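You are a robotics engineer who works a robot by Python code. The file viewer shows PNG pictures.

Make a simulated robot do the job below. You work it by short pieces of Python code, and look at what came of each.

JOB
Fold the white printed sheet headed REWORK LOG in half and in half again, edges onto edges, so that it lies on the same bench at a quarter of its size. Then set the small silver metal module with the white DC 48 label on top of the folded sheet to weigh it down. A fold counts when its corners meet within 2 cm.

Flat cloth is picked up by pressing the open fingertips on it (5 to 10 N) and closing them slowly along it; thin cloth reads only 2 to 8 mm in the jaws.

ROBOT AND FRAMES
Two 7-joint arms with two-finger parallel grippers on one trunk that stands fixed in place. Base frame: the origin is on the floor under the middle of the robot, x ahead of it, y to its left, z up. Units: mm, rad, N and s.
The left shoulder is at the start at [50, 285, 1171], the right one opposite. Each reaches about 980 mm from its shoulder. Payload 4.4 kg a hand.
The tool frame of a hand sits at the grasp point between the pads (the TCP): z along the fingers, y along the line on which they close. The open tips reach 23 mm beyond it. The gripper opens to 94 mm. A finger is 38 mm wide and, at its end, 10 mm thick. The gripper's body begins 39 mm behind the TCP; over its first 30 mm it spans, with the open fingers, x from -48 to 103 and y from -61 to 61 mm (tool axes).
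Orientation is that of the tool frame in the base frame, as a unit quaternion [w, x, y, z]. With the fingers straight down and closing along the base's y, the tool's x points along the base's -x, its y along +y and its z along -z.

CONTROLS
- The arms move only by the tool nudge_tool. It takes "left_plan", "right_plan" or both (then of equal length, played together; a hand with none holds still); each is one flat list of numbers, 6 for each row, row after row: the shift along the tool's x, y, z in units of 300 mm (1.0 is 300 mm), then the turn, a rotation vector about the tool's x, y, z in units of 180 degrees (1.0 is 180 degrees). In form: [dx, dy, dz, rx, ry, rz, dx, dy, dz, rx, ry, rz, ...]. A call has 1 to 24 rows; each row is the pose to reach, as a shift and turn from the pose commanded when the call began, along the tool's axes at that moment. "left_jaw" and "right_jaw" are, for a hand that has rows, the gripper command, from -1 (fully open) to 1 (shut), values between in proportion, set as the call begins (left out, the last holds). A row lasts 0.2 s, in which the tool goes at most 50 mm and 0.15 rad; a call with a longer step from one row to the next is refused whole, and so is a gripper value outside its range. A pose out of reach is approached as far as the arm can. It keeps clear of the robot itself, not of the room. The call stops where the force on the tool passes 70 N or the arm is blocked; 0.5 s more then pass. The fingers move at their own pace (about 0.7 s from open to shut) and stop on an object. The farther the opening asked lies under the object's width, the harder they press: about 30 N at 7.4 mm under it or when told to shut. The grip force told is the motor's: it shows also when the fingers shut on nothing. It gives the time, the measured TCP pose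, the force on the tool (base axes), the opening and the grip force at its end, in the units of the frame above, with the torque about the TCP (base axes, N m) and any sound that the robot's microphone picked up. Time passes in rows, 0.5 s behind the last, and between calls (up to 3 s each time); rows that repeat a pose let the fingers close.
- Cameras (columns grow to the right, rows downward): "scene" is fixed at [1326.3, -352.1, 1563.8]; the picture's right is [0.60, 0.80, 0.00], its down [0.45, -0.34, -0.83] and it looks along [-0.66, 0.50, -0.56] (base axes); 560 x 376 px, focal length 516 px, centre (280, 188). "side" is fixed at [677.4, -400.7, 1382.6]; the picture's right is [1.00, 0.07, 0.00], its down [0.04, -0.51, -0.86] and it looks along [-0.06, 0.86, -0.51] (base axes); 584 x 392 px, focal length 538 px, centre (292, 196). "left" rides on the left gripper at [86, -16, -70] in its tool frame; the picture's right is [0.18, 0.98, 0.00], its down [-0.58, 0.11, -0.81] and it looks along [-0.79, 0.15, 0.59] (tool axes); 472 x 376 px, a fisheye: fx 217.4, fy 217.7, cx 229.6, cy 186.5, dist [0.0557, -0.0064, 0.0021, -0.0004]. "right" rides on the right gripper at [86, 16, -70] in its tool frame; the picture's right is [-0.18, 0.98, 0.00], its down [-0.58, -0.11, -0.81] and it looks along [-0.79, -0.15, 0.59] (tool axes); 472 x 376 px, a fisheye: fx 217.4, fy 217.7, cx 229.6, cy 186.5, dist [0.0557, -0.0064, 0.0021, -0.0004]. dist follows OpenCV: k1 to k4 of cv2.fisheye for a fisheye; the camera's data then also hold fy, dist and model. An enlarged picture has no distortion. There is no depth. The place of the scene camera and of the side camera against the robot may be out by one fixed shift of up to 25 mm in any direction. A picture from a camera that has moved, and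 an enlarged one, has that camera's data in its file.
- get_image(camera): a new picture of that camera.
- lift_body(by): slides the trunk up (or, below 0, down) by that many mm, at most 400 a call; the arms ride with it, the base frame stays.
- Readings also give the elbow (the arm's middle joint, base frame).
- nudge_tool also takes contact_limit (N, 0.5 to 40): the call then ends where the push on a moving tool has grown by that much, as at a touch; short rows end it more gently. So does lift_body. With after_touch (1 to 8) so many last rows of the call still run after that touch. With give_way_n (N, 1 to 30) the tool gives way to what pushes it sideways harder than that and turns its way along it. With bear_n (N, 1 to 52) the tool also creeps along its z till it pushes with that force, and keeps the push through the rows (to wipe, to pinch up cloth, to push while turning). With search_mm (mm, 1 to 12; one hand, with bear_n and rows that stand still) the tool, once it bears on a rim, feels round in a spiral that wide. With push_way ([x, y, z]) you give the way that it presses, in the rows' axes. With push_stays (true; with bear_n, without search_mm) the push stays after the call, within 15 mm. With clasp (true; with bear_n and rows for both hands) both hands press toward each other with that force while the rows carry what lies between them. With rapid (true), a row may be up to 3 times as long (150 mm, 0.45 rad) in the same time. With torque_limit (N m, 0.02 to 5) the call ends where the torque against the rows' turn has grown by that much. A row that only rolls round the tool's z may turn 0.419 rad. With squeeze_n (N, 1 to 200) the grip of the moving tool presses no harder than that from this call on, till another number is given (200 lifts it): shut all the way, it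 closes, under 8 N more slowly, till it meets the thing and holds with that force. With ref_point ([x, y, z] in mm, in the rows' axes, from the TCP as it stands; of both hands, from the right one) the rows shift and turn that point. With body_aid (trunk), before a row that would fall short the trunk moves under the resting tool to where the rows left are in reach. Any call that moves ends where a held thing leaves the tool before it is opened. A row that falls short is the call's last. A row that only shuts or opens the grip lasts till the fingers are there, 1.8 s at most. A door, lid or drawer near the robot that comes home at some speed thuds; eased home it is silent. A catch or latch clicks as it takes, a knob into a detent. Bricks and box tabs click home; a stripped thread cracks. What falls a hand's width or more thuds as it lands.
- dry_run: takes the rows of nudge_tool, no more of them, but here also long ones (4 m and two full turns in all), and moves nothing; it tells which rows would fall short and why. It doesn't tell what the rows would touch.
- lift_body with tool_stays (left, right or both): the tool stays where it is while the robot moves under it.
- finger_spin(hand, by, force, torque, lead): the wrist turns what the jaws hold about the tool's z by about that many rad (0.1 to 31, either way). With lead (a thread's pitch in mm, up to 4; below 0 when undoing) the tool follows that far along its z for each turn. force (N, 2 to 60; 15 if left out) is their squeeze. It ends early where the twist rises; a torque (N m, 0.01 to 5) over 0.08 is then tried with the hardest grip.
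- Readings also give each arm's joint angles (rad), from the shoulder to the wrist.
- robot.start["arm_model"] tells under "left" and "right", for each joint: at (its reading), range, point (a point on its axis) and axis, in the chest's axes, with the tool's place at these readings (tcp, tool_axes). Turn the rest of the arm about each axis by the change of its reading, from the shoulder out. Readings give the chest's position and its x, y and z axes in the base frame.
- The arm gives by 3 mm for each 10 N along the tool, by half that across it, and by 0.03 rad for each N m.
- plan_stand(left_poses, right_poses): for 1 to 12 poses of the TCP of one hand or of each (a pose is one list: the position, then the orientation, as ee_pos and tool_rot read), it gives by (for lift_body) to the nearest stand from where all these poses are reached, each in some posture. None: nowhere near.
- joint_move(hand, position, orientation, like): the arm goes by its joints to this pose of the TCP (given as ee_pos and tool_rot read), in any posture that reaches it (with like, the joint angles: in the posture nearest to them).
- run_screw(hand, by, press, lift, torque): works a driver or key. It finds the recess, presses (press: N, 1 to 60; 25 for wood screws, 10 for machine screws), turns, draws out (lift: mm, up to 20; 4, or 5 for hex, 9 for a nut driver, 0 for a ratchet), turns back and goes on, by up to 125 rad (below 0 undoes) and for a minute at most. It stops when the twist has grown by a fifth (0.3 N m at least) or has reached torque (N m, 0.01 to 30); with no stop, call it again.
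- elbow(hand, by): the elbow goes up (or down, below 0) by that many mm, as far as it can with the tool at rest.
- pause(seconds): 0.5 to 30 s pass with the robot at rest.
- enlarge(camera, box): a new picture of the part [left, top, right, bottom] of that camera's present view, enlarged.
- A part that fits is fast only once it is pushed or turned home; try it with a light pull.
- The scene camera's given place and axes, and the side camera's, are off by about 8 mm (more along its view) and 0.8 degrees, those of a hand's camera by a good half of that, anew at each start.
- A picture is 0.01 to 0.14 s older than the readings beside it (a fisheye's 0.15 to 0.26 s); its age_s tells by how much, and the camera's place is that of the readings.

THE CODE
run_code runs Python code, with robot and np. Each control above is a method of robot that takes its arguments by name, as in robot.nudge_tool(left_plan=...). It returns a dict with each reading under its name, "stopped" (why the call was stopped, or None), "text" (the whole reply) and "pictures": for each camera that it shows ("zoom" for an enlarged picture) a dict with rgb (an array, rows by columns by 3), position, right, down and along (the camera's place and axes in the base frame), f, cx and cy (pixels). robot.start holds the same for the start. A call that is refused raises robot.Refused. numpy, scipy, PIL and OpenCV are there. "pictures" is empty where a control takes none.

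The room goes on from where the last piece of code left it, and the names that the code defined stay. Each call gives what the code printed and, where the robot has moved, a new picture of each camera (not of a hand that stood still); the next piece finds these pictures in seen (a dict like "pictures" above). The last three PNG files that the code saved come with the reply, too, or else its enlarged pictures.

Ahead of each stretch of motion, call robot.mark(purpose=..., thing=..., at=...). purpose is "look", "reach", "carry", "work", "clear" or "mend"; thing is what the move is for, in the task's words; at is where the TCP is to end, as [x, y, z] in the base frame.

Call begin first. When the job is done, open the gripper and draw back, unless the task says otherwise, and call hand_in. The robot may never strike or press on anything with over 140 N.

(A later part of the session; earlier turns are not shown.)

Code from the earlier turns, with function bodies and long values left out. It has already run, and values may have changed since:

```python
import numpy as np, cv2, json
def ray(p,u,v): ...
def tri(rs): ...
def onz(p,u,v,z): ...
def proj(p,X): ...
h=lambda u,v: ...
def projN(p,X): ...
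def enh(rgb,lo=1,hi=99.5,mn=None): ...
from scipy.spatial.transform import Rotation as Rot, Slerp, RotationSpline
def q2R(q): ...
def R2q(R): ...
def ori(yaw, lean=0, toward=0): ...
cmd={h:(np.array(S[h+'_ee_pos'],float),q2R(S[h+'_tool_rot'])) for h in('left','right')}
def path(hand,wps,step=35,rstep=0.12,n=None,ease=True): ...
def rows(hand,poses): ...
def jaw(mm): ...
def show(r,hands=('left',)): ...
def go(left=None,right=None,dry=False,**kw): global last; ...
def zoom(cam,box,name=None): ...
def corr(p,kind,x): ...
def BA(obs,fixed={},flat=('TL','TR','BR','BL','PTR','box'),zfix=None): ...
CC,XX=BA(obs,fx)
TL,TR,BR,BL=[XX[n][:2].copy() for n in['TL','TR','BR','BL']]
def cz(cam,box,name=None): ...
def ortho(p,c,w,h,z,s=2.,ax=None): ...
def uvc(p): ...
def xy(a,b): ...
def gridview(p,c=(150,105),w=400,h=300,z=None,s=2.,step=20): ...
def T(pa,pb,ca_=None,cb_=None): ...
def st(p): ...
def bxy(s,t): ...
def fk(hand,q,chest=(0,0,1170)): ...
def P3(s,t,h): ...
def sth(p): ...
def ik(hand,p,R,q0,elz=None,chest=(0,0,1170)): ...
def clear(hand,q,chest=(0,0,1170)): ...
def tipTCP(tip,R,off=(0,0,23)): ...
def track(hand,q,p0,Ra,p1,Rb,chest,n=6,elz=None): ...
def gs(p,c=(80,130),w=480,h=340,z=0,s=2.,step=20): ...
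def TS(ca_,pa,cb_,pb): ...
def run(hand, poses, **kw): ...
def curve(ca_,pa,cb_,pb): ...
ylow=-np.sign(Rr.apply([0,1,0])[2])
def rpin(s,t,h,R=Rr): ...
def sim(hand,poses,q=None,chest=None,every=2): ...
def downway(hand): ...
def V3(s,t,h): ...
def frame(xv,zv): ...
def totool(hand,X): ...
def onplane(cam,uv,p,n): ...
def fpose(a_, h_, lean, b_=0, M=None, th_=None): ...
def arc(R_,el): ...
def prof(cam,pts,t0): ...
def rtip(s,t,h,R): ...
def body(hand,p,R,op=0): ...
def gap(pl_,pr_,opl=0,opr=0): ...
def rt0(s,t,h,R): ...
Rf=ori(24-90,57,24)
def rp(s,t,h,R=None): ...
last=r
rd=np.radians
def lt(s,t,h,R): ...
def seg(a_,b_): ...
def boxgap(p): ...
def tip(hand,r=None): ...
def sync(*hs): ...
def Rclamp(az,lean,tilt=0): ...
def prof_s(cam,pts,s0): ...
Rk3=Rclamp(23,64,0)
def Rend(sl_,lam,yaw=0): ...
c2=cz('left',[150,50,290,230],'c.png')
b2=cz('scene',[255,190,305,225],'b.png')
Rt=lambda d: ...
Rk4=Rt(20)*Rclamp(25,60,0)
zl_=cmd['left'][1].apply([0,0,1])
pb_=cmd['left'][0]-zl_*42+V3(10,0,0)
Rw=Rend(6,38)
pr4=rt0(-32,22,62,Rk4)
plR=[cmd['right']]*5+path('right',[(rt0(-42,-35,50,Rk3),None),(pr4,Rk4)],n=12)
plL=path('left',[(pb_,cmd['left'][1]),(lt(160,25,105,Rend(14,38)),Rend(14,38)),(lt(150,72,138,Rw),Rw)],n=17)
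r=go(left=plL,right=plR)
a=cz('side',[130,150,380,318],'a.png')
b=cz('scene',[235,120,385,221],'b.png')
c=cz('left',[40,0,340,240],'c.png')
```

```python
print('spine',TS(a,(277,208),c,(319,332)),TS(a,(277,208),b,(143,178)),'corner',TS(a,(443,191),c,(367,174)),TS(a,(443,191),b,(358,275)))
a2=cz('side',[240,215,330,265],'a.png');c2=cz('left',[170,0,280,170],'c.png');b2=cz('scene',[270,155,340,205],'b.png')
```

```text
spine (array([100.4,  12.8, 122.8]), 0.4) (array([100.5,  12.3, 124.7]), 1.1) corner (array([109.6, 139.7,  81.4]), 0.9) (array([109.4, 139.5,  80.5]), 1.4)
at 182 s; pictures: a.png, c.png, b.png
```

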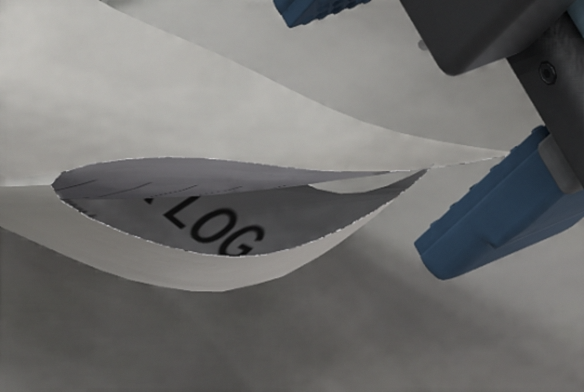

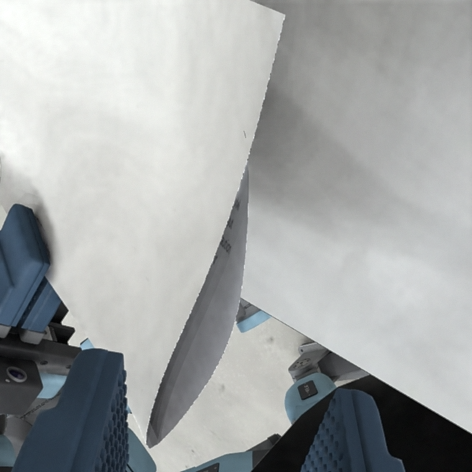

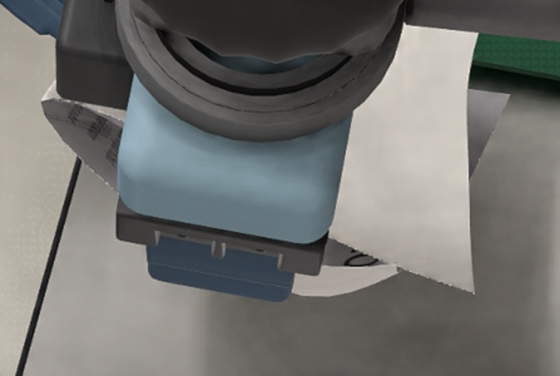

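```python
print(cmd)
for c in ['scene','side','left','right']:
    r=robot.get_image(camera=c)
    from PIL import Image
    Image.fromarray(r['pictures'][c]['rgb']).resize((r['pictures'][c]['rgb'].shape[1]*2,r['pictures'][c]['rgb'].shape[0]*2),Image.LANCZOS).save(f'v_{c}.png')
import os
print(os.getcwd())
```

```text
{'left': (array([669.6, 176.3, 997. ]), Rotation.from_matrix(array([[ 0.7,  0.5, -0.5],
                            [ 0.7, -0.6,  0.4],
                            [-0.1, -0.6, -0.8]]))), 'right': (array([476.8, 268.1, 912.9]), Rotation.from_matrix(array([[-0.4,  0.2,  0.9],
                            [ 0.8,  0.6,  0.3],
                            [-0.5,  0.8, -0.4]])))}
/workdir/runs/start0
at 182 s; pictures: v_side.png, v_left.png, v_right.png
```

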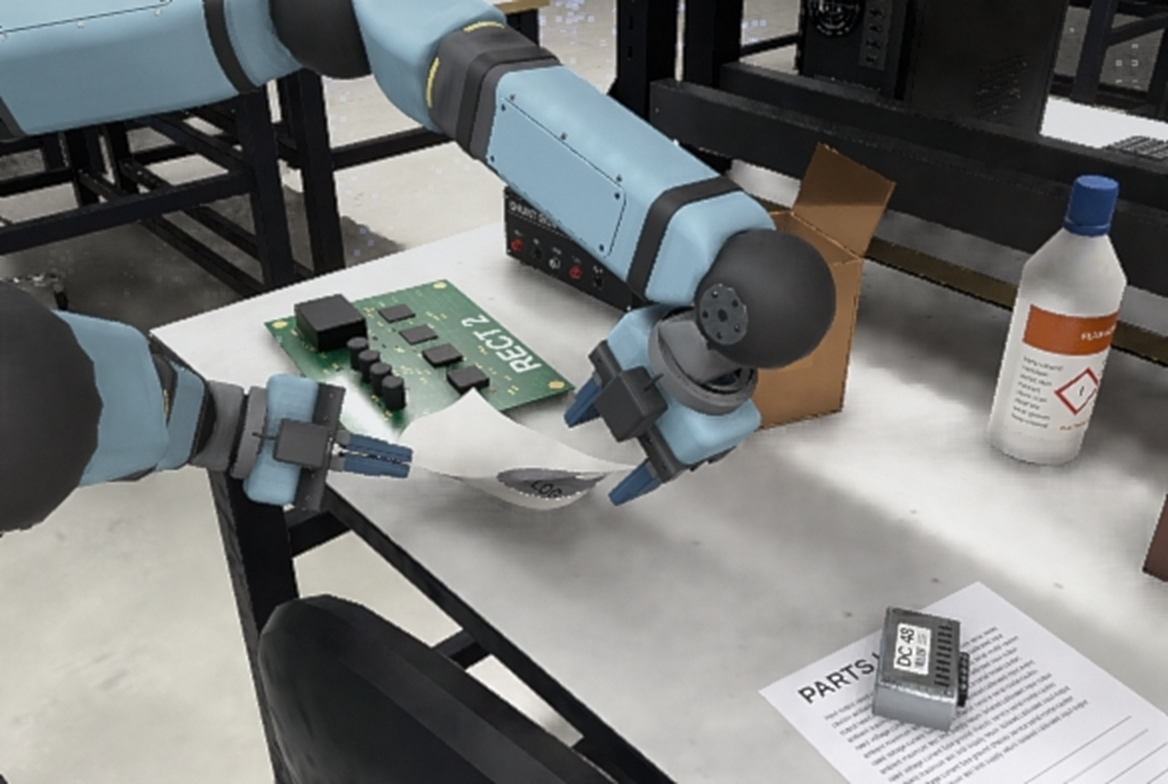

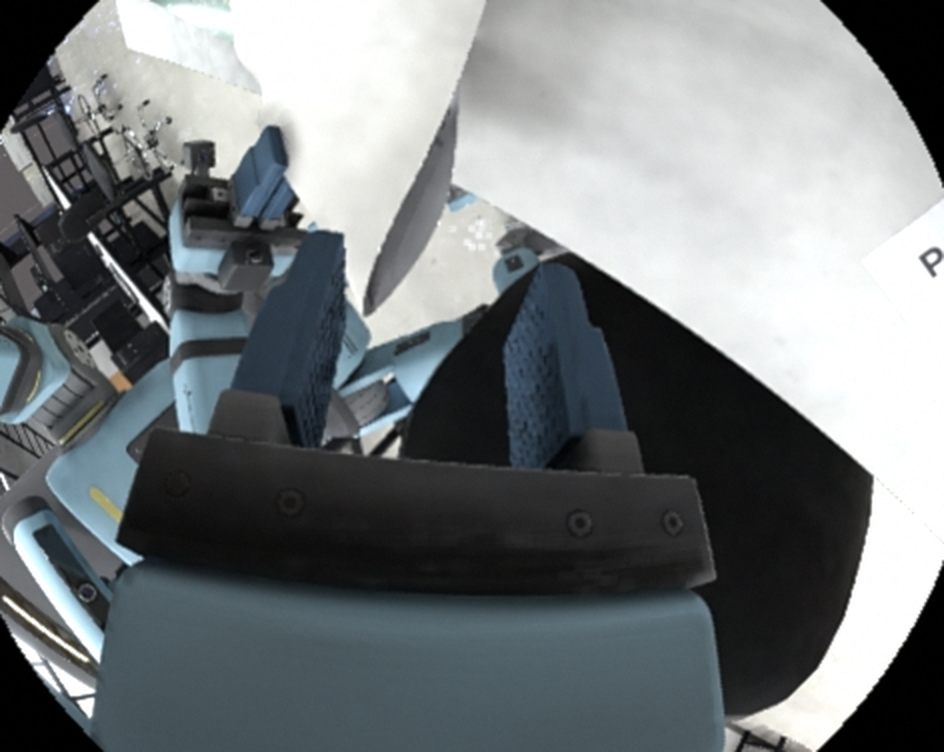

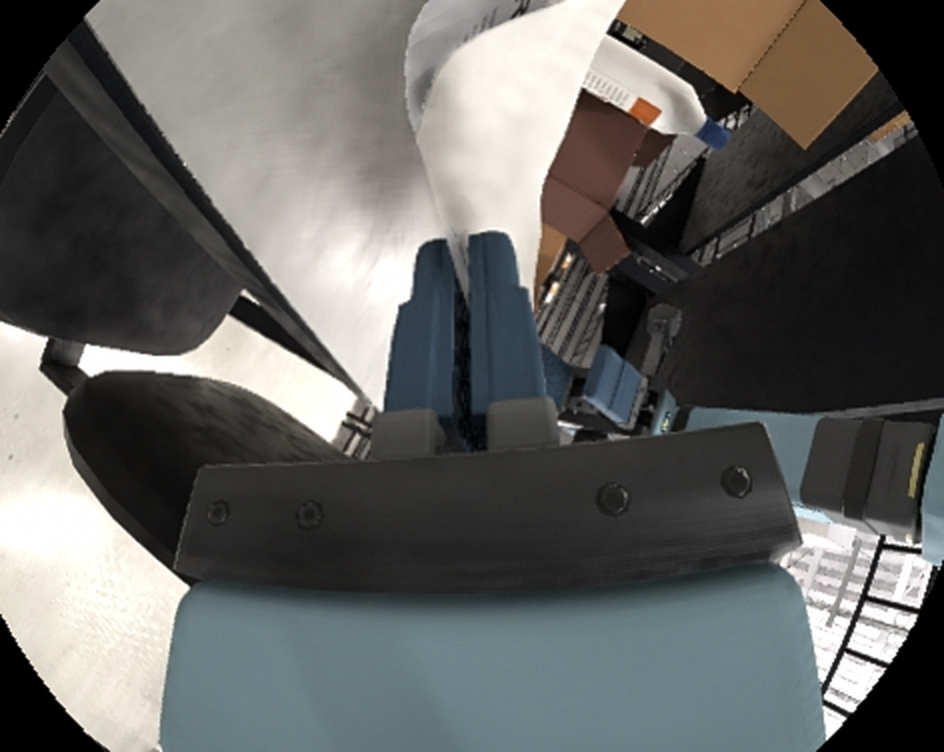

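```python
def proj(c,p):
    d=np.array(p,float)-np.array(c['position']);x=d@np.array(c['right']);y=d@np.array(c['down']);z=d@np.array(c['along'])
    return np.array([c['cx']+c['f']*x/z,c['cy']+c['f']*y/z])
sc=corr(robot.get_image(camera='scene')['pictures']['scene'],'scene',CC['scene'])
print(proj(sc,P3(100,13,123)),proj(sc,P3(109,139,81)),proj(sc,P3(-100,13,40)))
a2=cz('side',[190,180,330,274],'a2.png')
b2=cz('scene',[170,150,320,250],'b2.png')
c2=cz('left',[130,0,290,200],'c2.png')
```

```text
[273.4 168.9] [330.9 193. ] [286.5 154.5]
at 182 s; pictures: a2.png, b2.png, c2.png
```

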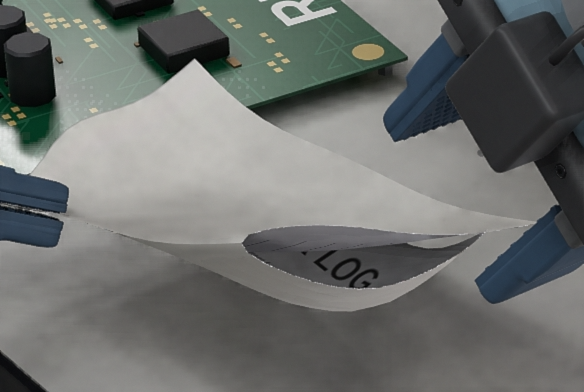

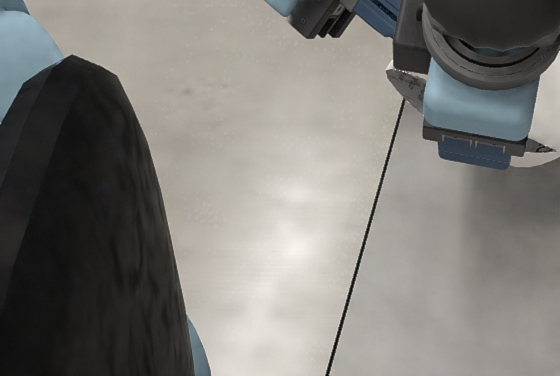

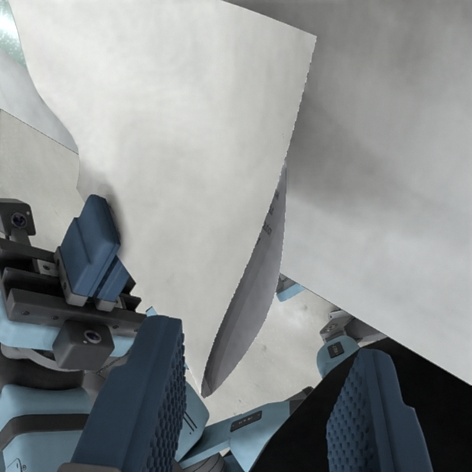

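```python
a3=cz('side',[240,210,330,270],'a3.png')
b3=cz('scene',[262,155,342,209],'b3.png')
print('top');curve(a2,[(244,240),(290,226),(350,229),(420,234),(482,233),(530,224)],c2,[(203,392),(215,335),(240,270),(268,205),(285,160),(316,37)])
print('bot');curve(a2,[(250,254),(290,275),(340,287),(380,287),(420,275),(455,257),(482,234)],c2,[(207,395),(240,360),(268,320),(281,270),(286,210),(286,165)])
print(tip('left'),tip('right'))
```

```text
top
(244, 240) [ 97.7  14.8 123. ] 0.5
(290, 226) [103.2  29.5 125.3] 0.1
(350, 229) [100.7  56.7 110.1] 0.0
(420, 234) [103.8  85.5  96.3] 0.1
(482, 233) [108.4 110.7  87.5] 0.0
(530, 224) [109.1 133.8  81.1] 0.0
bot
(250, 254) [100.3  14.8 119.2] 0.1
(290, 275) [105.2  27.1 107.4] 0.1
(340, 287) [110.4  44.1  97.1] 0.1
(380, 287) [112.3  59.9  90.4] 0.0
(420, 275) [111.   79.2  85.6] 0.0
(455, 257) [105.2 100.6  80.1] 0.0
(482, 234) [111.9 107.5  90.4] 0.0
[145.8  74.4 136.5] [-31.5  23.6  62.5]
at 182 s; pictures: a3.png, b3.png
```

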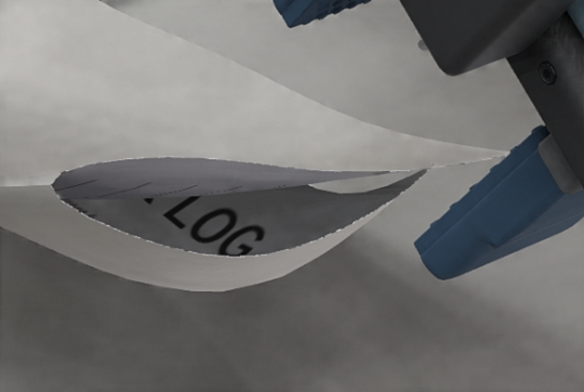

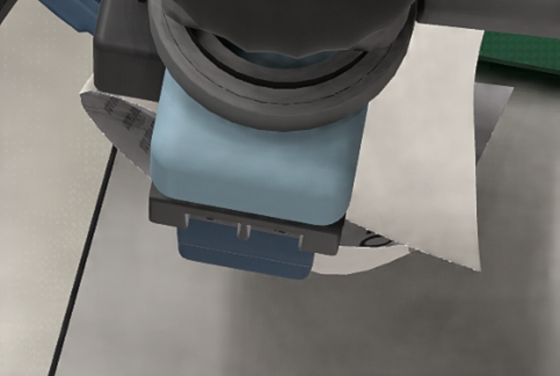

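```python
print('bottom corner',TS(a3,(427,169),b3,(405,248)),TS(a3,(508,153),b3,(480,270)))
print('back edge');curve(a2,[(500,219),(440,204),(380,177),(320,146),(265,119),(230,92),(195,60)],b3,[(480,270),(476,220),(474,160),(473,100),(474,60),(478,30)])
print('spine');curve(a2,[(240,243),(200,244),(160,242),(120,235),(80,219)],c2,[(203,392),(185,350),(165,315),(140,280),(122,250)])
Rg=Rend(18,44)
pl=path('left',[(lt(116,82,111,Rg),Rg),(lt(88,77,83,Rg),Rg)],step=28)
go(left=pl,dry=True)
sim('left',pl)
print(gap(pl[-1],cmd['right'],50,0), len(pl))
```

```text
bottom corner (array([104.3, 115.3,  82.2]), 0.9) (array([106.8, 138.7,  77.8]), 0.5)
back edge
(500, 219) [ 89.4 137.1  71.7] 0.1
(440, 204) [ 58.5 134.5  63.8] 0.0
(380, 177) [ 26.1 131.5  61.5] 0.1
(320, 146) [ -8.1 128.6  60.8] 0.0
(265, 119) [-41.6 126.4  58.9] 0.1
(230, 92) [-64.9 126.3  59.8] 1.2
(195, 60) [-86.6 126.5  56.3] 9.6
spine
(240, 243) [ 95.2  14.6 121.1] 0.0
(200, 244) [ 72.   14.4 108.5] 0.0
(160, 242) [49.5 12.8 98.2] 0.0
(120, 235) [24.9 11.9 88.7] 0.1
(80, 219) [-6.8 14.8 77.9] 0.0
every row is in reach
0 0.0 [1.72, 0.26, -2.01, 1.09, 2.0, -1.95, -1.65] [-131.   66.  383.] [325, 187, 133, 272]
2 0.0 [1.7, 0.25, -2.11, 1.04, 2.12, -2.01, -1.79] [-129.   67.  372.] [319, 197, 138, 276]
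4 0.0 [1.69, 0.31, -2.13, 1.15, 2.11, -1.95, -1.76] [-150.   80.  366.] [330, 187, 133, 269]
97 5
at 182 s; pictures: scene, side
```

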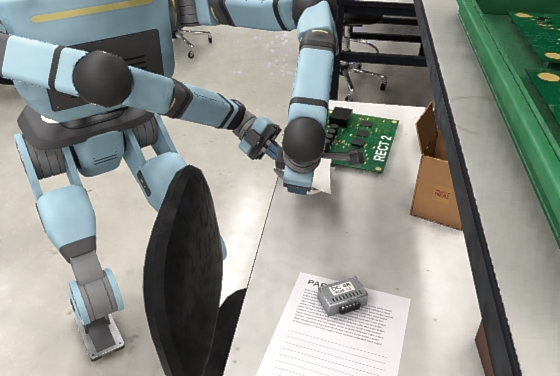

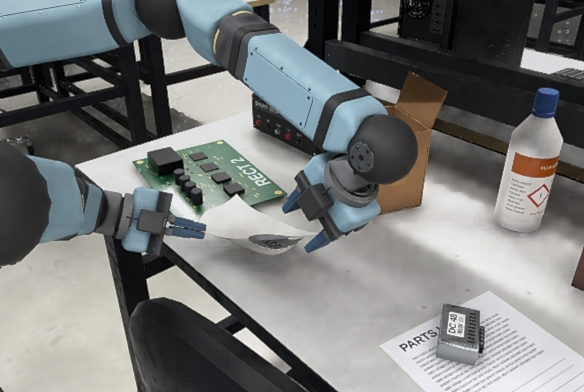

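```python
Rg=Rend(19,45)
pf=lt(86,76,84,Rg)
pl=path('left',[(lt(115,81,111,Rg),Rend(16,43)),(pf,Rg)],step=26)
robot.mark(purpose='reach',thing='free end of the once-folded REWORK LOG sheet',at=[float(x) for x in pf])
r=go(left=pl)
print(tip('left'))
a2=cz('side',[220,190,340,270],'a2.png')
c2=cz('left',[130,30,330,230],'c2.png')
```

```text
t 183.1 stopped None
left pos [634.7, 219.0, 943.5] z [-66.  34. -67.] y [ 34. -66. -67.] F [-0.1, 0.5, 0.5] T [0.03, -0.05, 0.0] open 50.3 grip 0.1 elbow [453.6, 395.0, 1203.8] q [1.688, 0.311, -2.112, 1.143, 2.114, -1.981, -1.759]
chest [-0.7, -0.6, 1165.1]
[88.2 76.5 86.1]
at 183 s; pictures: scene, left, side, a2.png, c2.png
```

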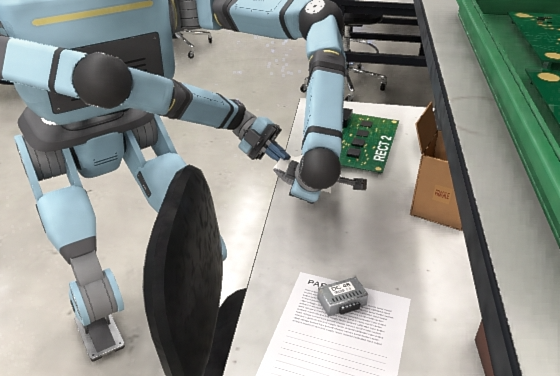

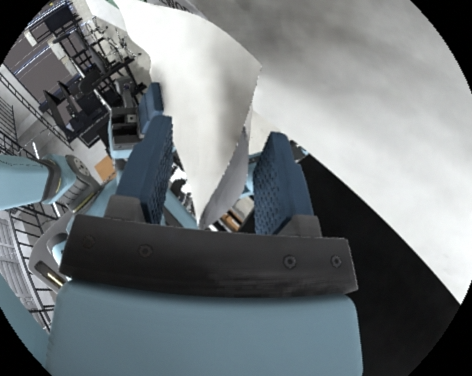

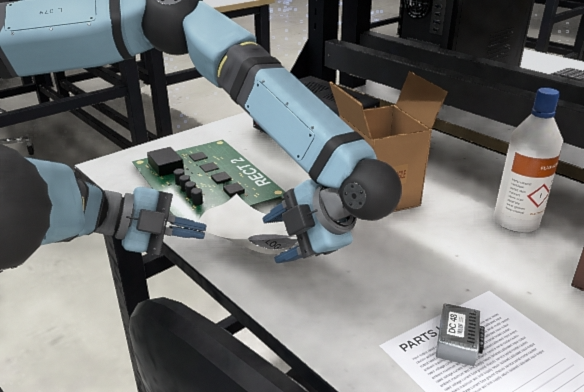

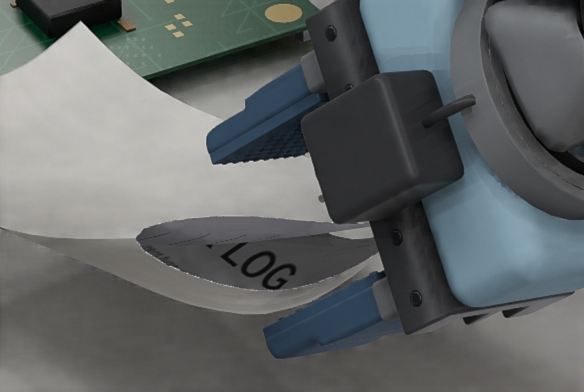

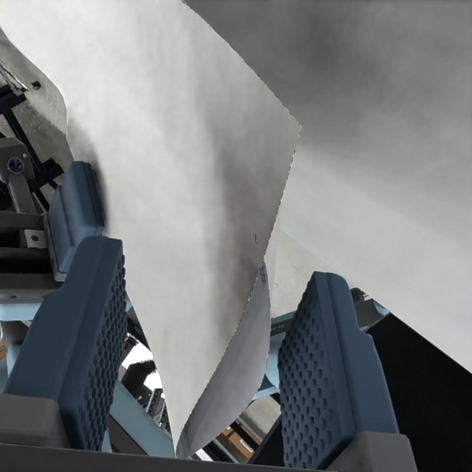

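```python
p0,R_=cmd['left']
p1=p0+R_.apply([0,0,3])
robot.mark(purpose='reach',thing='free end of the once-folded REWORK LOG sheet',at=[float(x) for x in p1])
r=go(left=[(p1,R_)]*6,left_jaw=1.0,squeeze_n=25)
print(tip('left'), r['right_force'] if 'right_force' in r else [k for k in r])
a2=cz('side',[190,180,330,274],'a2.png')
c2=cz('left',[110,30,330,250],'c2.png')
```

```text
t 184.7 stopped None
left pos [632.0, 218.6, 940.4] z [-66.  33. -67.] y [ 34. -66. -67.] F [-0.7, 1.0, -0.6] T [-0.04, -0.09, -0.09] open 3.1 grip 23.8 elbow [452.7, 400.6, 1202.8] q [1.684, 0.318, -2.11, 1.155, 2.112, -1.974, -1.752]
chest [-0.7, -0.7, 1165.1]
[86.6 74.3 83. ] [0.1, 0.4, 0.6]
at 185 s; pictures: scene, left, side, a2.png, c2.png
```

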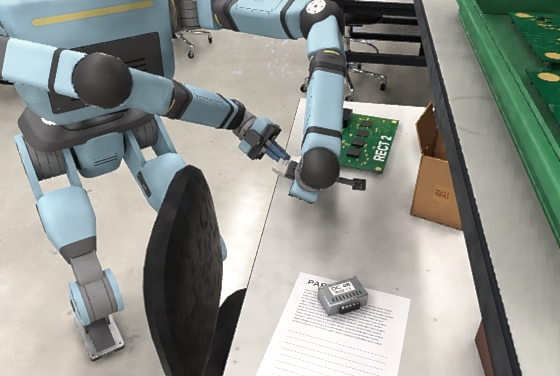

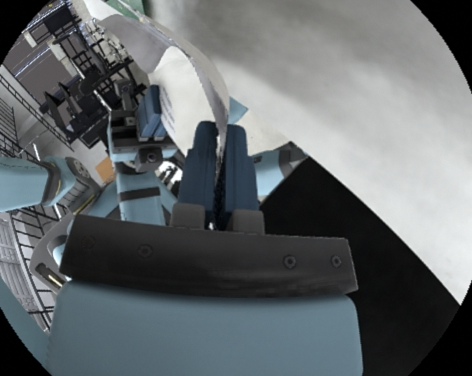

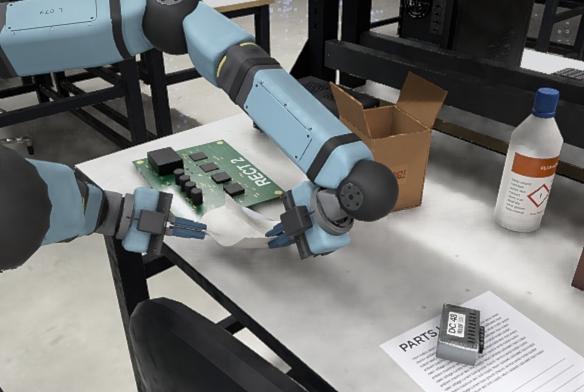

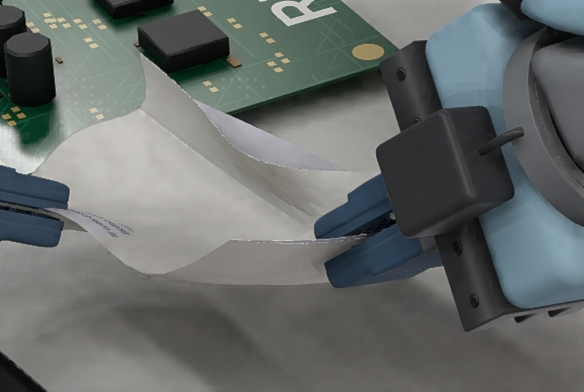

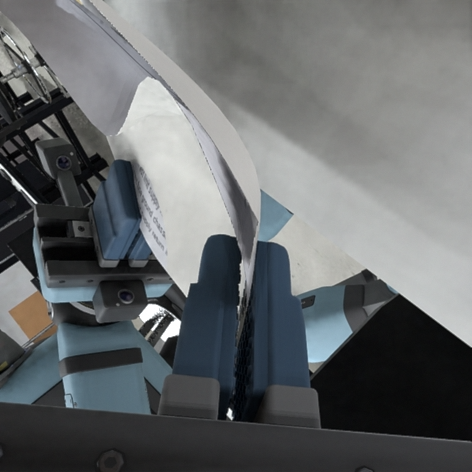

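```python
pr,Rr=cmd['right']
Rflat=ori(27-90,60,27)
print((Rr.inv()*Rflat).magnitude(), ylow, np.round(Rf.as_matrix(),2))
w1=pr+Rr.apply([0,0,-34])
w2=rt0(-46,-14,66,Rflat)
plr=[(pr,Rr)]*2+path('right',[(w1,Rr),(w2,Rflat)],step=18,rstep=0.1)
n=len(plr);print(n)
sim('right',plr)
for p,R_ in plr: print(sth(p+R_.apply([0,0,23])).round(),end=' ')
```

```text
0.5016885475842815 -1.0 [[-0.4  0.5  0.8]
 [ 0.9  0.2  0.3]
 [-0.   0.8 -0.5]]
10
0 0.0 [1.62, -0.4, -2.08, 1.54, -2.72, 1.44, -0.01] [ 189. -293.  331.] [123, 75, 89, 192]
2 0.0 [1.62, -0.4, -2.07, 1.57, -2.71, 1.47, -0.01] [ 189. -293.  334.] [126, 81, 89, 193]
4 0.0 [1.63, -0.38, -2.04, 1.64, -2.71, 1.5, 0.03] [ 197. -296.  335.] [127, 89, 87, 196]
6 0.0 [1.58, -0.31, -1.99, 1.68, -2.73, 1.45, 0.14] [ 222. -306.  319.] [121, 80, 81, 199]
8 0.0 [1.53, -0.25, -1.94, 1.71, -2.76, 1.38, 0.24] [ 244. -318.  298.] [118, 69, 74, 198]
9 0.0 [1.51, -0.24, -1.93, 1.72, -2.77, 1.36, 0.27] [ 249. -321.  292.] [117, 65, 73, 197]
[-31.  24.  62.] [-31.  24.  62.] [-37.  14.  67.] [-46.  -1.  74.] [-47.  -6.  74.] [-46.  -9.  74.] [-46. -11.  72.] [-46. -13.  70.] [-46. -14.  68.] [-46. -14.  66.]
at 185 s; pictures: none, as the robot has not moved
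```

```python
Rl1=Rend(0,38)
pl1=lt(86,83,46,Rl1)
lp=path('left',[(pl1,Rl1)],n=8)
pll=[cmd['left']]*5+lp
plr2=plr+[plr[-1]]*(len(pll)-len(plr))
go(left=pll,right=plr2,dry=True)
robot.mark(purpose='carry',thing='once-folded REWORK LOG sheet',at=[float(x) for x in pl1])
r=go(left=pll,right=plr2,right_jaw=jaw(24))
print(tip('left'),tip('right'))
a2=cz('side',[180,180,330,280],'a2.png')
b2=cz('scene',[255,125,375,205],'b2.png')
```

```text
every row is in reach
t 188.6 stopped None
left pos [633.5, 221.2, 907.8] z [-43.  44. -79.] y [ 56. -56. -62.] F [0.1, -0.6, -0.5] T [-0.01, 0.01, -0.01] open 1.8 grip 20.1 elbow [448.0, 403.6, 1212.4] q [1.728, 0.325, -2.178, 1.292, 1.929, -1.754, -1.524]
right pos [442.4, 247.0, 920.4] z [ 77.  40. -50.] y [44. 23. 87.] F [0.1, -0.9, 0.3] T [0.04, 0.01, -0.02] open 23.6 grip 0.0 elbow [452.3, -167.7, 1138.8] q [1.531, -0.241, -1.939, 1.731, -2.759, 1.358, 0.281]
chest [-0.8, 0.1, 1161.5]
[87.8 82.7 47.7] [-45.3 -15.4  66.9]
at 189 s; pictures: scene, right, left, side, a2.png, b2.png
```

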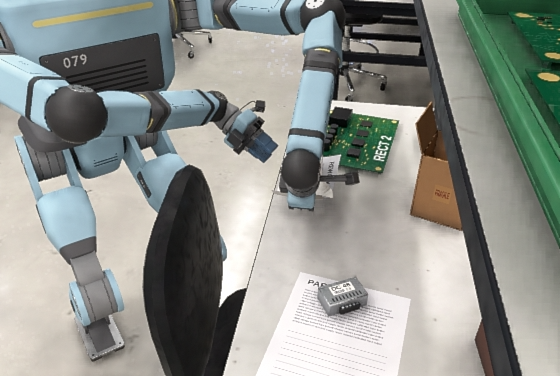

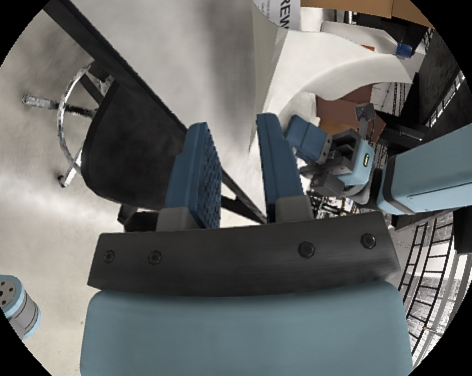

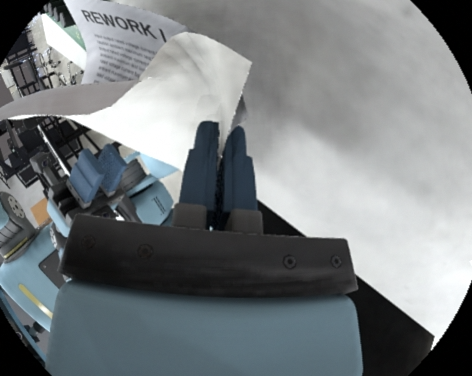

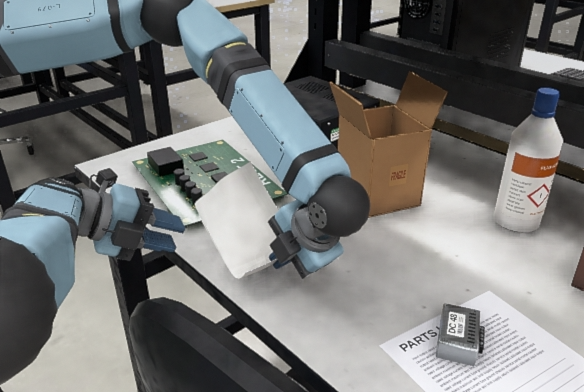

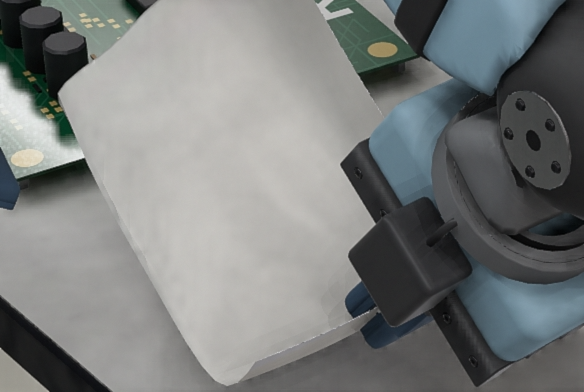

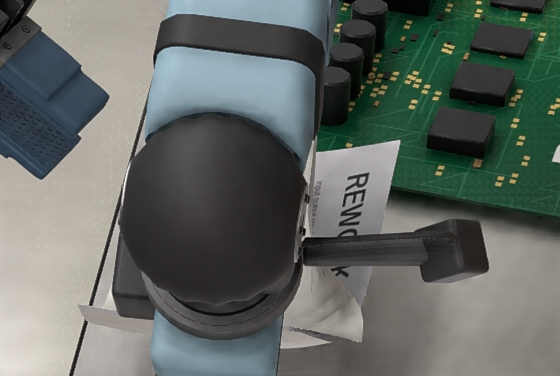

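```python
a2=cz('side',[165,145,345,295],'a2.png')
c2=cz('left',[0,0,300,240],'c2.png')
d2=cz('right',[220,0,450,190],'d2.png')
b2=cz('scene',[255,135,375,215])
```

```text
at 189 s; pictures: a2.png, c2.png, d2.png
```

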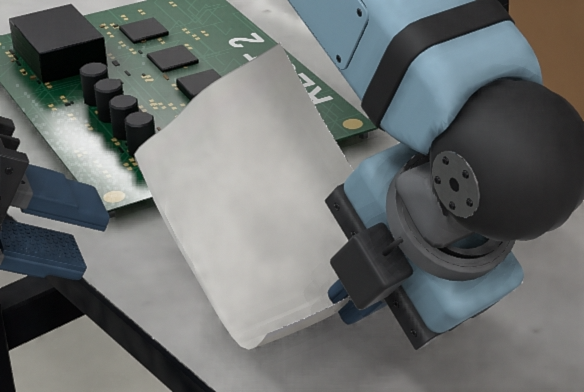

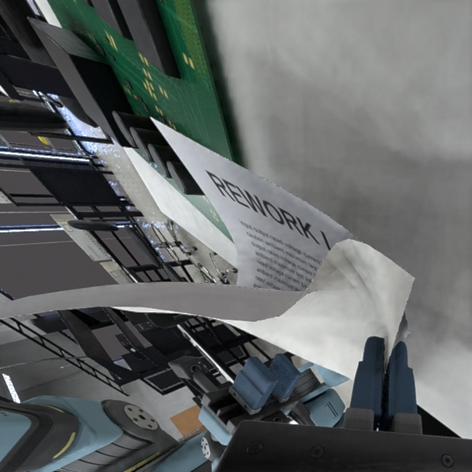

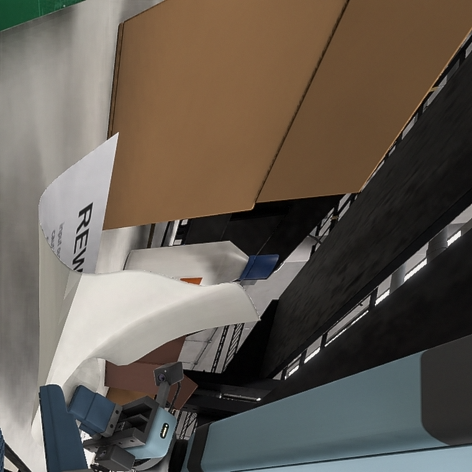

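```python
print('top far corner',TS(a2,(280,45),d2,(257,320)),TS(a2,(243,63),d2,(238,283)))
print('bottom far corner',TS(c2,(151,117),d2,(118,133)))
print('spine far end',TS(a2,(137,152),d2,(80,273)), TS(a2,(137,152),d2,(40,228)))
print('far edge top');curve(a2,[(243,63),(215,82),(190,103),(172,124),(150,138),(137,152)],d2,[(257,320),(238,283),(200,284),(160,275),(130,270),(100,275),(80,273),(55,255),(40,228)])
print('back edge top');curve(a2,[(290,58),(305,90),(325,130),(350,168)],d2,[(257,320),(220,328),(180,337),(150,352),(128,365),(110,362),(100,358)])
print('bottom back');curve(c2,[(151,117),(200,143),(250,170),(300,200),(350,232)],d2,[(118,133),(112,170),(105,220),(95,272)])
Image.fromarray(b2['rgb']).save('b2.png')
a3=cz('side',[215,235,305,295],'a3.png')
c3=cz('left',[180,20,290,160],'c3.png')
```

```text
top far corner (array([-12.9, 104.3, 165.3]), 1.1) (array([-41.2,  96.2, 144.7]), 1.3)
bottom far corner (array([-85. , 151.1,  62.7]), 1.1)
spine far end (array([-87.3,  41.3,  81.5]), 1.5) (array([-102.7,   48.1,   67.3]), 5.4)
far edge top
(243, 63) [-35.6  92.2 149.7] 0.0
(215, 82) [-51.4  81.3 134. ] 0.1
(190, 103) [-62.1  68.6 119.5] 0.1
(172, 124) [-72.3  60.4 103. ] 0.1
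(150, 138) [-81.   48.7  93.4] 0.1
(137, 152) [-85.9  41.1  84.1] 0.1
back edge top
(290, 58) [ -7.4 107.  159.1] 0.1
(305, 90) [  3.  109.4 140.7] 0.1
(325, 130) [ 19.3 110.9 119.5] 0.1
(350, 168) [ 40.7 112.2 101.8] 0.1
bottom back
(151, 117) [-85.  151.1  62.7] 1.1
(200, 143) [-49.7 148.8  57.2] 0.0
(250, 170) [-17.1 146.3  50.9] 0.5
(300, 200) [ -7.  145.6  41.8] 12.0
(350, 232) [ 10.2 146.9  33.6] 26.2
at 189 s; pictures: b2.png, a3.png, c3.png
```

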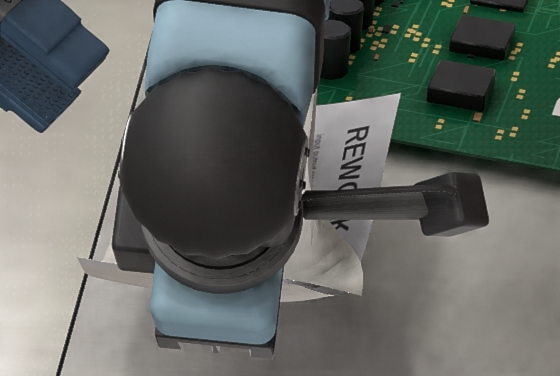

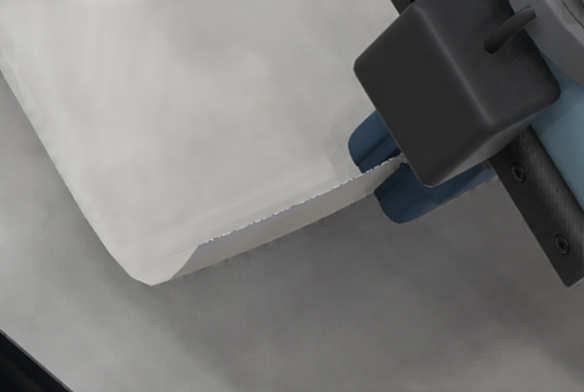

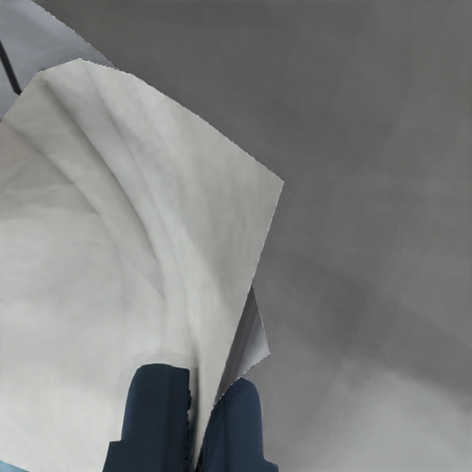

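```python
print('spine +s end',TS(a3,(202,243),b2,(78,258)))
print('spine kink',TS(a3,(150,286),b2,(88,275)))
print('top corner',TS(c3,(283,182),b2,(362,296)))
print('bottom corner',TS(c3,(269,353),b2,(332,294)))
print('top valley',TS(c3,(80,58),b2,(360,258)),TS(c3,(38,72),b2,(345,240)))
d3=cz('right',[200,20,340,160],'d3.png')
a4=cz('side',[185,175,305,290],'a4.png')
p,R_=cmd['left']
for q in [TS(a3,(202,243),b2,(78,258))[0],TS(c3,(283,182),b2,(362,296))[0],TS(c3,(269,353),b2,(332,294))[0]]:
    print(R_.inv().apply(P3(*q)-np.array(last['left_ee_pos'])).round(1))
```

```text
spine +s end (array([95.6,  8.5, 64.8]), 0.3)
spine kink (array([72.5,  9.3, 38.5]), 0.0)
top corner (array([102.1, 143.1,  63. ]), 0.1)
bottom corner (array([110.4, 129. ,  69.3]), 1.0)
top valley (array([ 59.9, 140.1,  53.9]), 0.9) (array([ 42.6, 132.2,  49.3]), 2.9)
[-74.   -4.5   4.7]
[60.5  1.8  2.1]
[46.4  4.4 -7.9]
at 189 s; pictures: d3.png, a4.png
```

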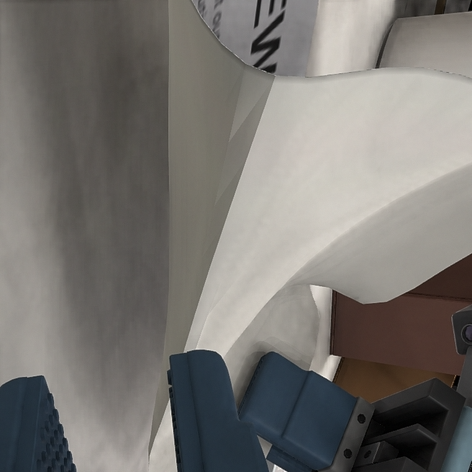

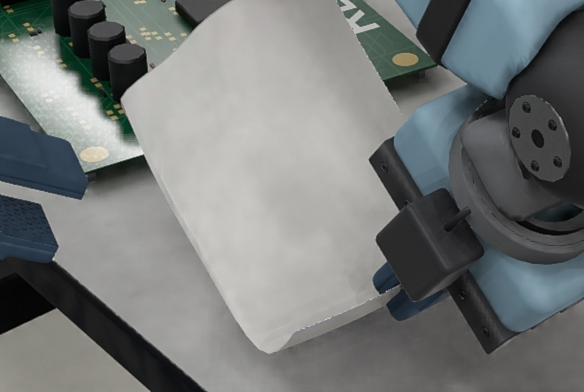

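```python
a5=cz('side',[228,250,288,290],'a5.png')
b5=cz('scene',[268,170,348,224],'b5.png')
c5=cz('left',[195,60,275,150],'c5.png')
```

```text
at 189 s; pictures: a5.png, b5.png, c5.png
```

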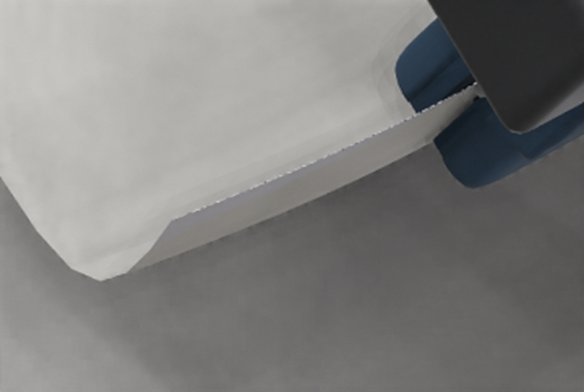

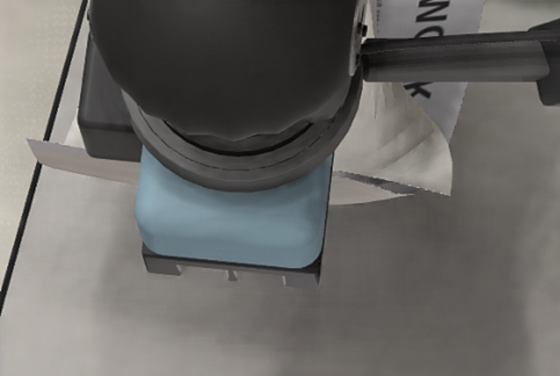

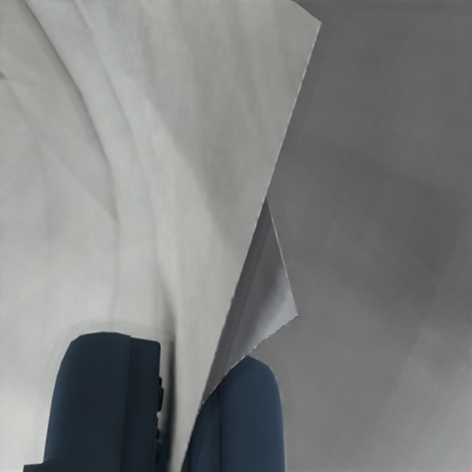

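```python
d4=cz('right',[235,35,325,125],'d4.png')
o=curve(c2,[(151,117),(175,152),(200,190),(220,218),(233,240),(238,265),(238,285)],d2,[(118,133),(90,152),(62,174),(45,192),(39,207),(40,228),(48,247),(62,263),(80,273)])
o=np.array(o);print(np.linalg.norm(np.diff(o,axis=0),axis=1).sum())
c6=cz('left',[60,0,220,110],'c6.png')
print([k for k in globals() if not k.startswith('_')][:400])
```

```text
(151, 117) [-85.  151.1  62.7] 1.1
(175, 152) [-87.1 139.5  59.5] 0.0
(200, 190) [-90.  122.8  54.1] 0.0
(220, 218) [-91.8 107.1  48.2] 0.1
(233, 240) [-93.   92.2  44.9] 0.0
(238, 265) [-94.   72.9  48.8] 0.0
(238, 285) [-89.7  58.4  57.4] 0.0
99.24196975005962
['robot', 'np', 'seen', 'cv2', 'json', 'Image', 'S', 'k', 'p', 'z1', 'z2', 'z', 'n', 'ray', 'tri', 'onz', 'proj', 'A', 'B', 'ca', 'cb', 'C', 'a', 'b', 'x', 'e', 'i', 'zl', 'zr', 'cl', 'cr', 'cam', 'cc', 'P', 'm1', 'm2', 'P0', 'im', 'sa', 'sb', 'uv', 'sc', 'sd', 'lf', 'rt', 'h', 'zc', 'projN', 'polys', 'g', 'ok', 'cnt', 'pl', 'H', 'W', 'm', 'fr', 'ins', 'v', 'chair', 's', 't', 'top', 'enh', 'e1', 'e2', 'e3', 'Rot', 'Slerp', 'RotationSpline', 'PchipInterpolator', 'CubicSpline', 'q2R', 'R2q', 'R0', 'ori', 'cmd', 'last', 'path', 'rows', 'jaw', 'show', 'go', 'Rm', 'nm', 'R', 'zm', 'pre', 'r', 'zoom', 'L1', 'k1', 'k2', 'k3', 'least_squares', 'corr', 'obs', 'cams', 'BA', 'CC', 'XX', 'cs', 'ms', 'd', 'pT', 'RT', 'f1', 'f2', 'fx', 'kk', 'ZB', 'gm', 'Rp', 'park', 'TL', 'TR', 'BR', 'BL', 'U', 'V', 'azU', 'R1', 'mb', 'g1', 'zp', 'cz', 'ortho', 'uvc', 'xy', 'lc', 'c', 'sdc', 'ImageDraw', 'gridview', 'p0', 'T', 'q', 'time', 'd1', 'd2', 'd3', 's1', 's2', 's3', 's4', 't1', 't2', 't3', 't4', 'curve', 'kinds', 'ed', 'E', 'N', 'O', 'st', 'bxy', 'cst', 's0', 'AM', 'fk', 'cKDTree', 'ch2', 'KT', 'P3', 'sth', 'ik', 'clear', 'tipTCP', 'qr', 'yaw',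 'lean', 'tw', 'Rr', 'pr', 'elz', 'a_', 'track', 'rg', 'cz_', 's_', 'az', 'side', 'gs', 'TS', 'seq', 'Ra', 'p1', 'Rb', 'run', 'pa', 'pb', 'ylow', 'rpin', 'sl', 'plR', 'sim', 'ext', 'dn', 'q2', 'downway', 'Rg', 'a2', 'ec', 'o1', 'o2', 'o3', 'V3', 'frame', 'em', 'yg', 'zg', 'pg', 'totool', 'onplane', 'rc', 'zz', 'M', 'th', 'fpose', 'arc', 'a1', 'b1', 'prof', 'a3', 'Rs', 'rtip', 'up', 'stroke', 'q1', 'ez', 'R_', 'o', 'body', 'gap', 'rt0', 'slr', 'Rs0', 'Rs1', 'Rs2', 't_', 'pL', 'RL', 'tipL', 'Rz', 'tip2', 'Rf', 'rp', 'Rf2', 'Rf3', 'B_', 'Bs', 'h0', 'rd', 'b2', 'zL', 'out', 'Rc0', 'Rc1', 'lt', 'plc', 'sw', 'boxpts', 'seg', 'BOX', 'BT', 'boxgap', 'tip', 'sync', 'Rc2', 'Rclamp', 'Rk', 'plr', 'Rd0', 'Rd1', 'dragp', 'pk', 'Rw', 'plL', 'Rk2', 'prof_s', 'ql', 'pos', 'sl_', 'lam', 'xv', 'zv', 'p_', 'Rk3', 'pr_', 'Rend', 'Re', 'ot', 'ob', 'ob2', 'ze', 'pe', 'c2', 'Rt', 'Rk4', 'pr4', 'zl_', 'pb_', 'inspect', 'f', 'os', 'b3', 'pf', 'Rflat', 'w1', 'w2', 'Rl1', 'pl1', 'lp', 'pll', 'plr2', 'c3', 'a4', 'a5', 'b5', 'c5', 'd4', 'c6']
at 189 s; pictures: d4.png, c6.png
```

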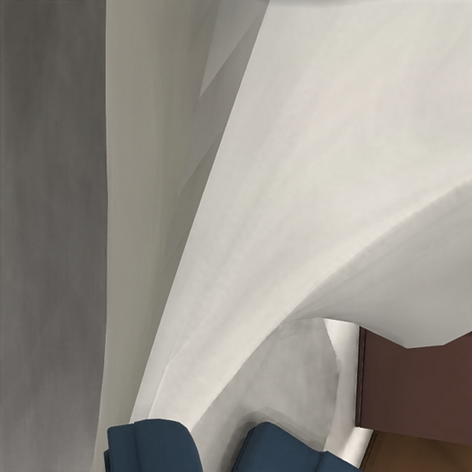

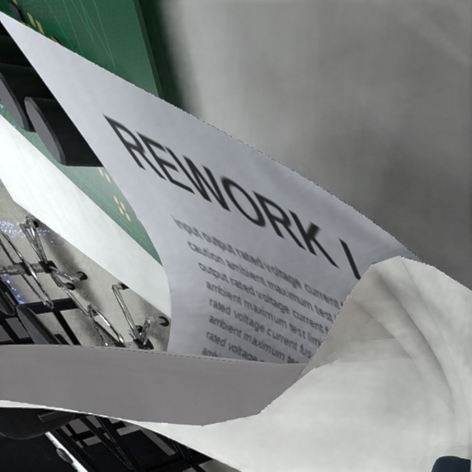

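```python
for a,b in [(TL,TR),(TR,BR),(BR,BL),(BL,TL)]: print(np.linalg.norm(np.array(a)[:2]-np.array(b)[:2]).round(1))
print(np.round(Rf.as_matrix(),3), np.round(Rflat.as_matrix(),3))
c7=cz('left',[195,110,255,240],'c7.png')
```

```text
214.9
279.0
215.5
280.7
[[-0.4  0.5  0.8]
 [ 0.9  0.2  0.3]
 [-0.   0.8 -0.5]] [[-0.5  0.4  0.8]
 [ 0.9  0.2  0.4]
 [-0.   0.9 -0.5]]
at 189 s; pictures: c7.png
```

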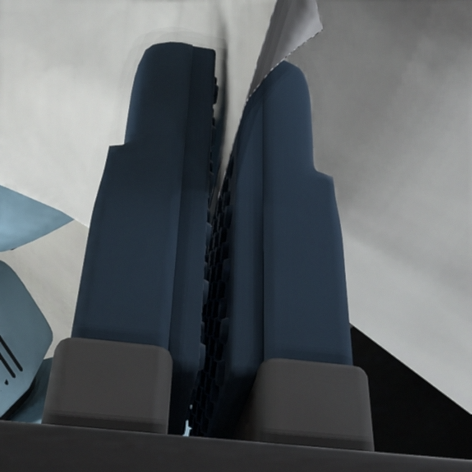

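```python
Rl2=Rend(0,38,3); pl2=lt(86,83,44,Rl2)
wps=[(rp(-38,0,92,Rflat),Rflat),(rp(-23,43,108,Rflat),Rflat),(rp(-23,45,70,Rflat),Rflat),(rp(-25,44,8,Rflat),Rflat)]
plr=path('right',wps,step=18)
print(len(plr))
pll=path('left',[(pl2,Rl2)],n=5); pll=pll+[pll[-1]]*(len(plr)-5)
go(left=pll,right=plr,dry=True)
sim('right',plr)
print([gap(a,b) for a,b in zip(pll,plr)])
```

```text
12
every row is in reach
0 0.0 [1.54, -0.24, -1.92, 1.72, -2.74, 1.35, 0.27] [ 249. -321.  302.] [122, 71, 77, 200]
2 0.0 [1.58, -0.23, -1.88, 1.7, -2.69, 1.32, 0.22] [ 253. -322.  317.] [133, 79, 94, 214]
4 0.0 [1.6, -0.24, -1.86, 1.6, -2.66, 1.25, 0.16] [ 249. -320.  324.] [134, 75, 111, 231]
6 0.0 [1.57, -0.25, -1.88, 1.56, -2.68, 1.22, 0.16] [ 245. -317.  313.] [126, 63, 105, 227]
8 0.0 [1.51, -0.26, -1.93, 1.52, -2.74, 1.2, 0.2] [ 239. -316.  290.] [112, 40, 87, 212]
10 0.0 [1.46, -0.28, -1.98, 1.49, -2.79, 1.18, 0.23] [ 232. -315.  269.] [99, 23, 70, 200]
11 0.0 [1.45, -0.28, -1.99, 1.48, -2.8, 1.18, 0.24] [ 231. -315.  264.] [96, 19, 67, 196]
[130, 118, 107, 93, 82, 80, 82, 88, 84, 82, 84, 87]
at 189 s; pictures: scene, side
```

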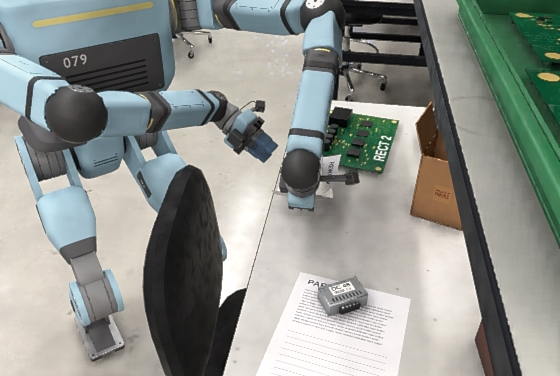

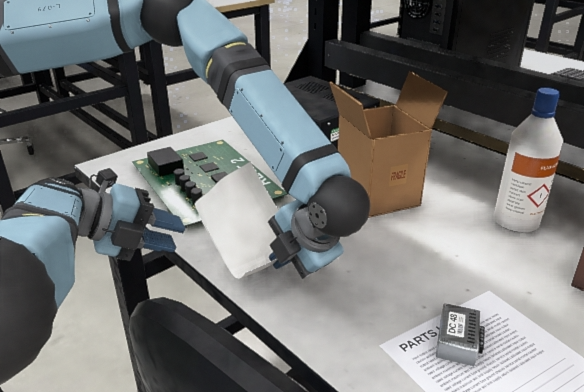

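```python
Rl2=Rend(0,38,3); pl2=lt(80,83,44,Rl2)
wps=[(rp(-42,0,92,Rflat),Rflat),(rp(-29,43,108,Rflat),Rflat),(rp(-29,45,75,Rflat),Rflat),(rp(-30,45,35,Rflat),Rflat)]
plr=path('right',wps,step=18)
pll=path('left',[(pl2,Rl2)],n=5); pll=pll+[pll[-1]]*(len(plr)-5)
robot.mark(purpose='work',thing='pin the folded REWORK LOG sheet to the bench',at=[float(x) for x in rp(-31,44,0,Rflat)])
r=go(left=pll,right=plr,right_jaw=1.0)
print(tip('left'),tip('right'), clear('right',np.array(r['right_joint angles']),r['chest position']))
a2=cz('side',[155,155,335,295],'a2.png')
c2=cz('left',[0,0,300,240],'c2.png')
d2=cz('right',[150,0,420,220],'d2.png')
```

```text
t 191.2 stopped None
left pos [629.6, 225.2, 904.3] z [-46.  41. -79.] y [ 59. -52. -62.] F [0.3, -0.1, -0.7] T [0.0, 0.05, 0.0] open 1.9 grip 20.9 elbow [449.1, 408.3, 1210.0] q [1.716, 0.339, -2.175, 1.292, 1.946, -1.751, -1.48]
right pos [499.3, 281.2, 898.5] z [ 77.  40. -50.] y [44. 23. 87.] F [0.2, 0.4, 0.1] T [0.02, 0.02, 0.02] open 0.0 grip 0.1 elbow [445.1, -147.5, 1122.4] q [1.484, -0.283, -1.958, 1.508, -2.77, 1.201, 0.222]
chest [-0.7, 0.0, 1166.9]
[82.3 81.9 44.2] [-29.2  49.1  45. ] {'upper': 105, 'fore': 37, 'hand': 84, 'cam': 211}
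at 191 s; pictures: scene, right, left, side, a2.png, c2.png, d2.png
```

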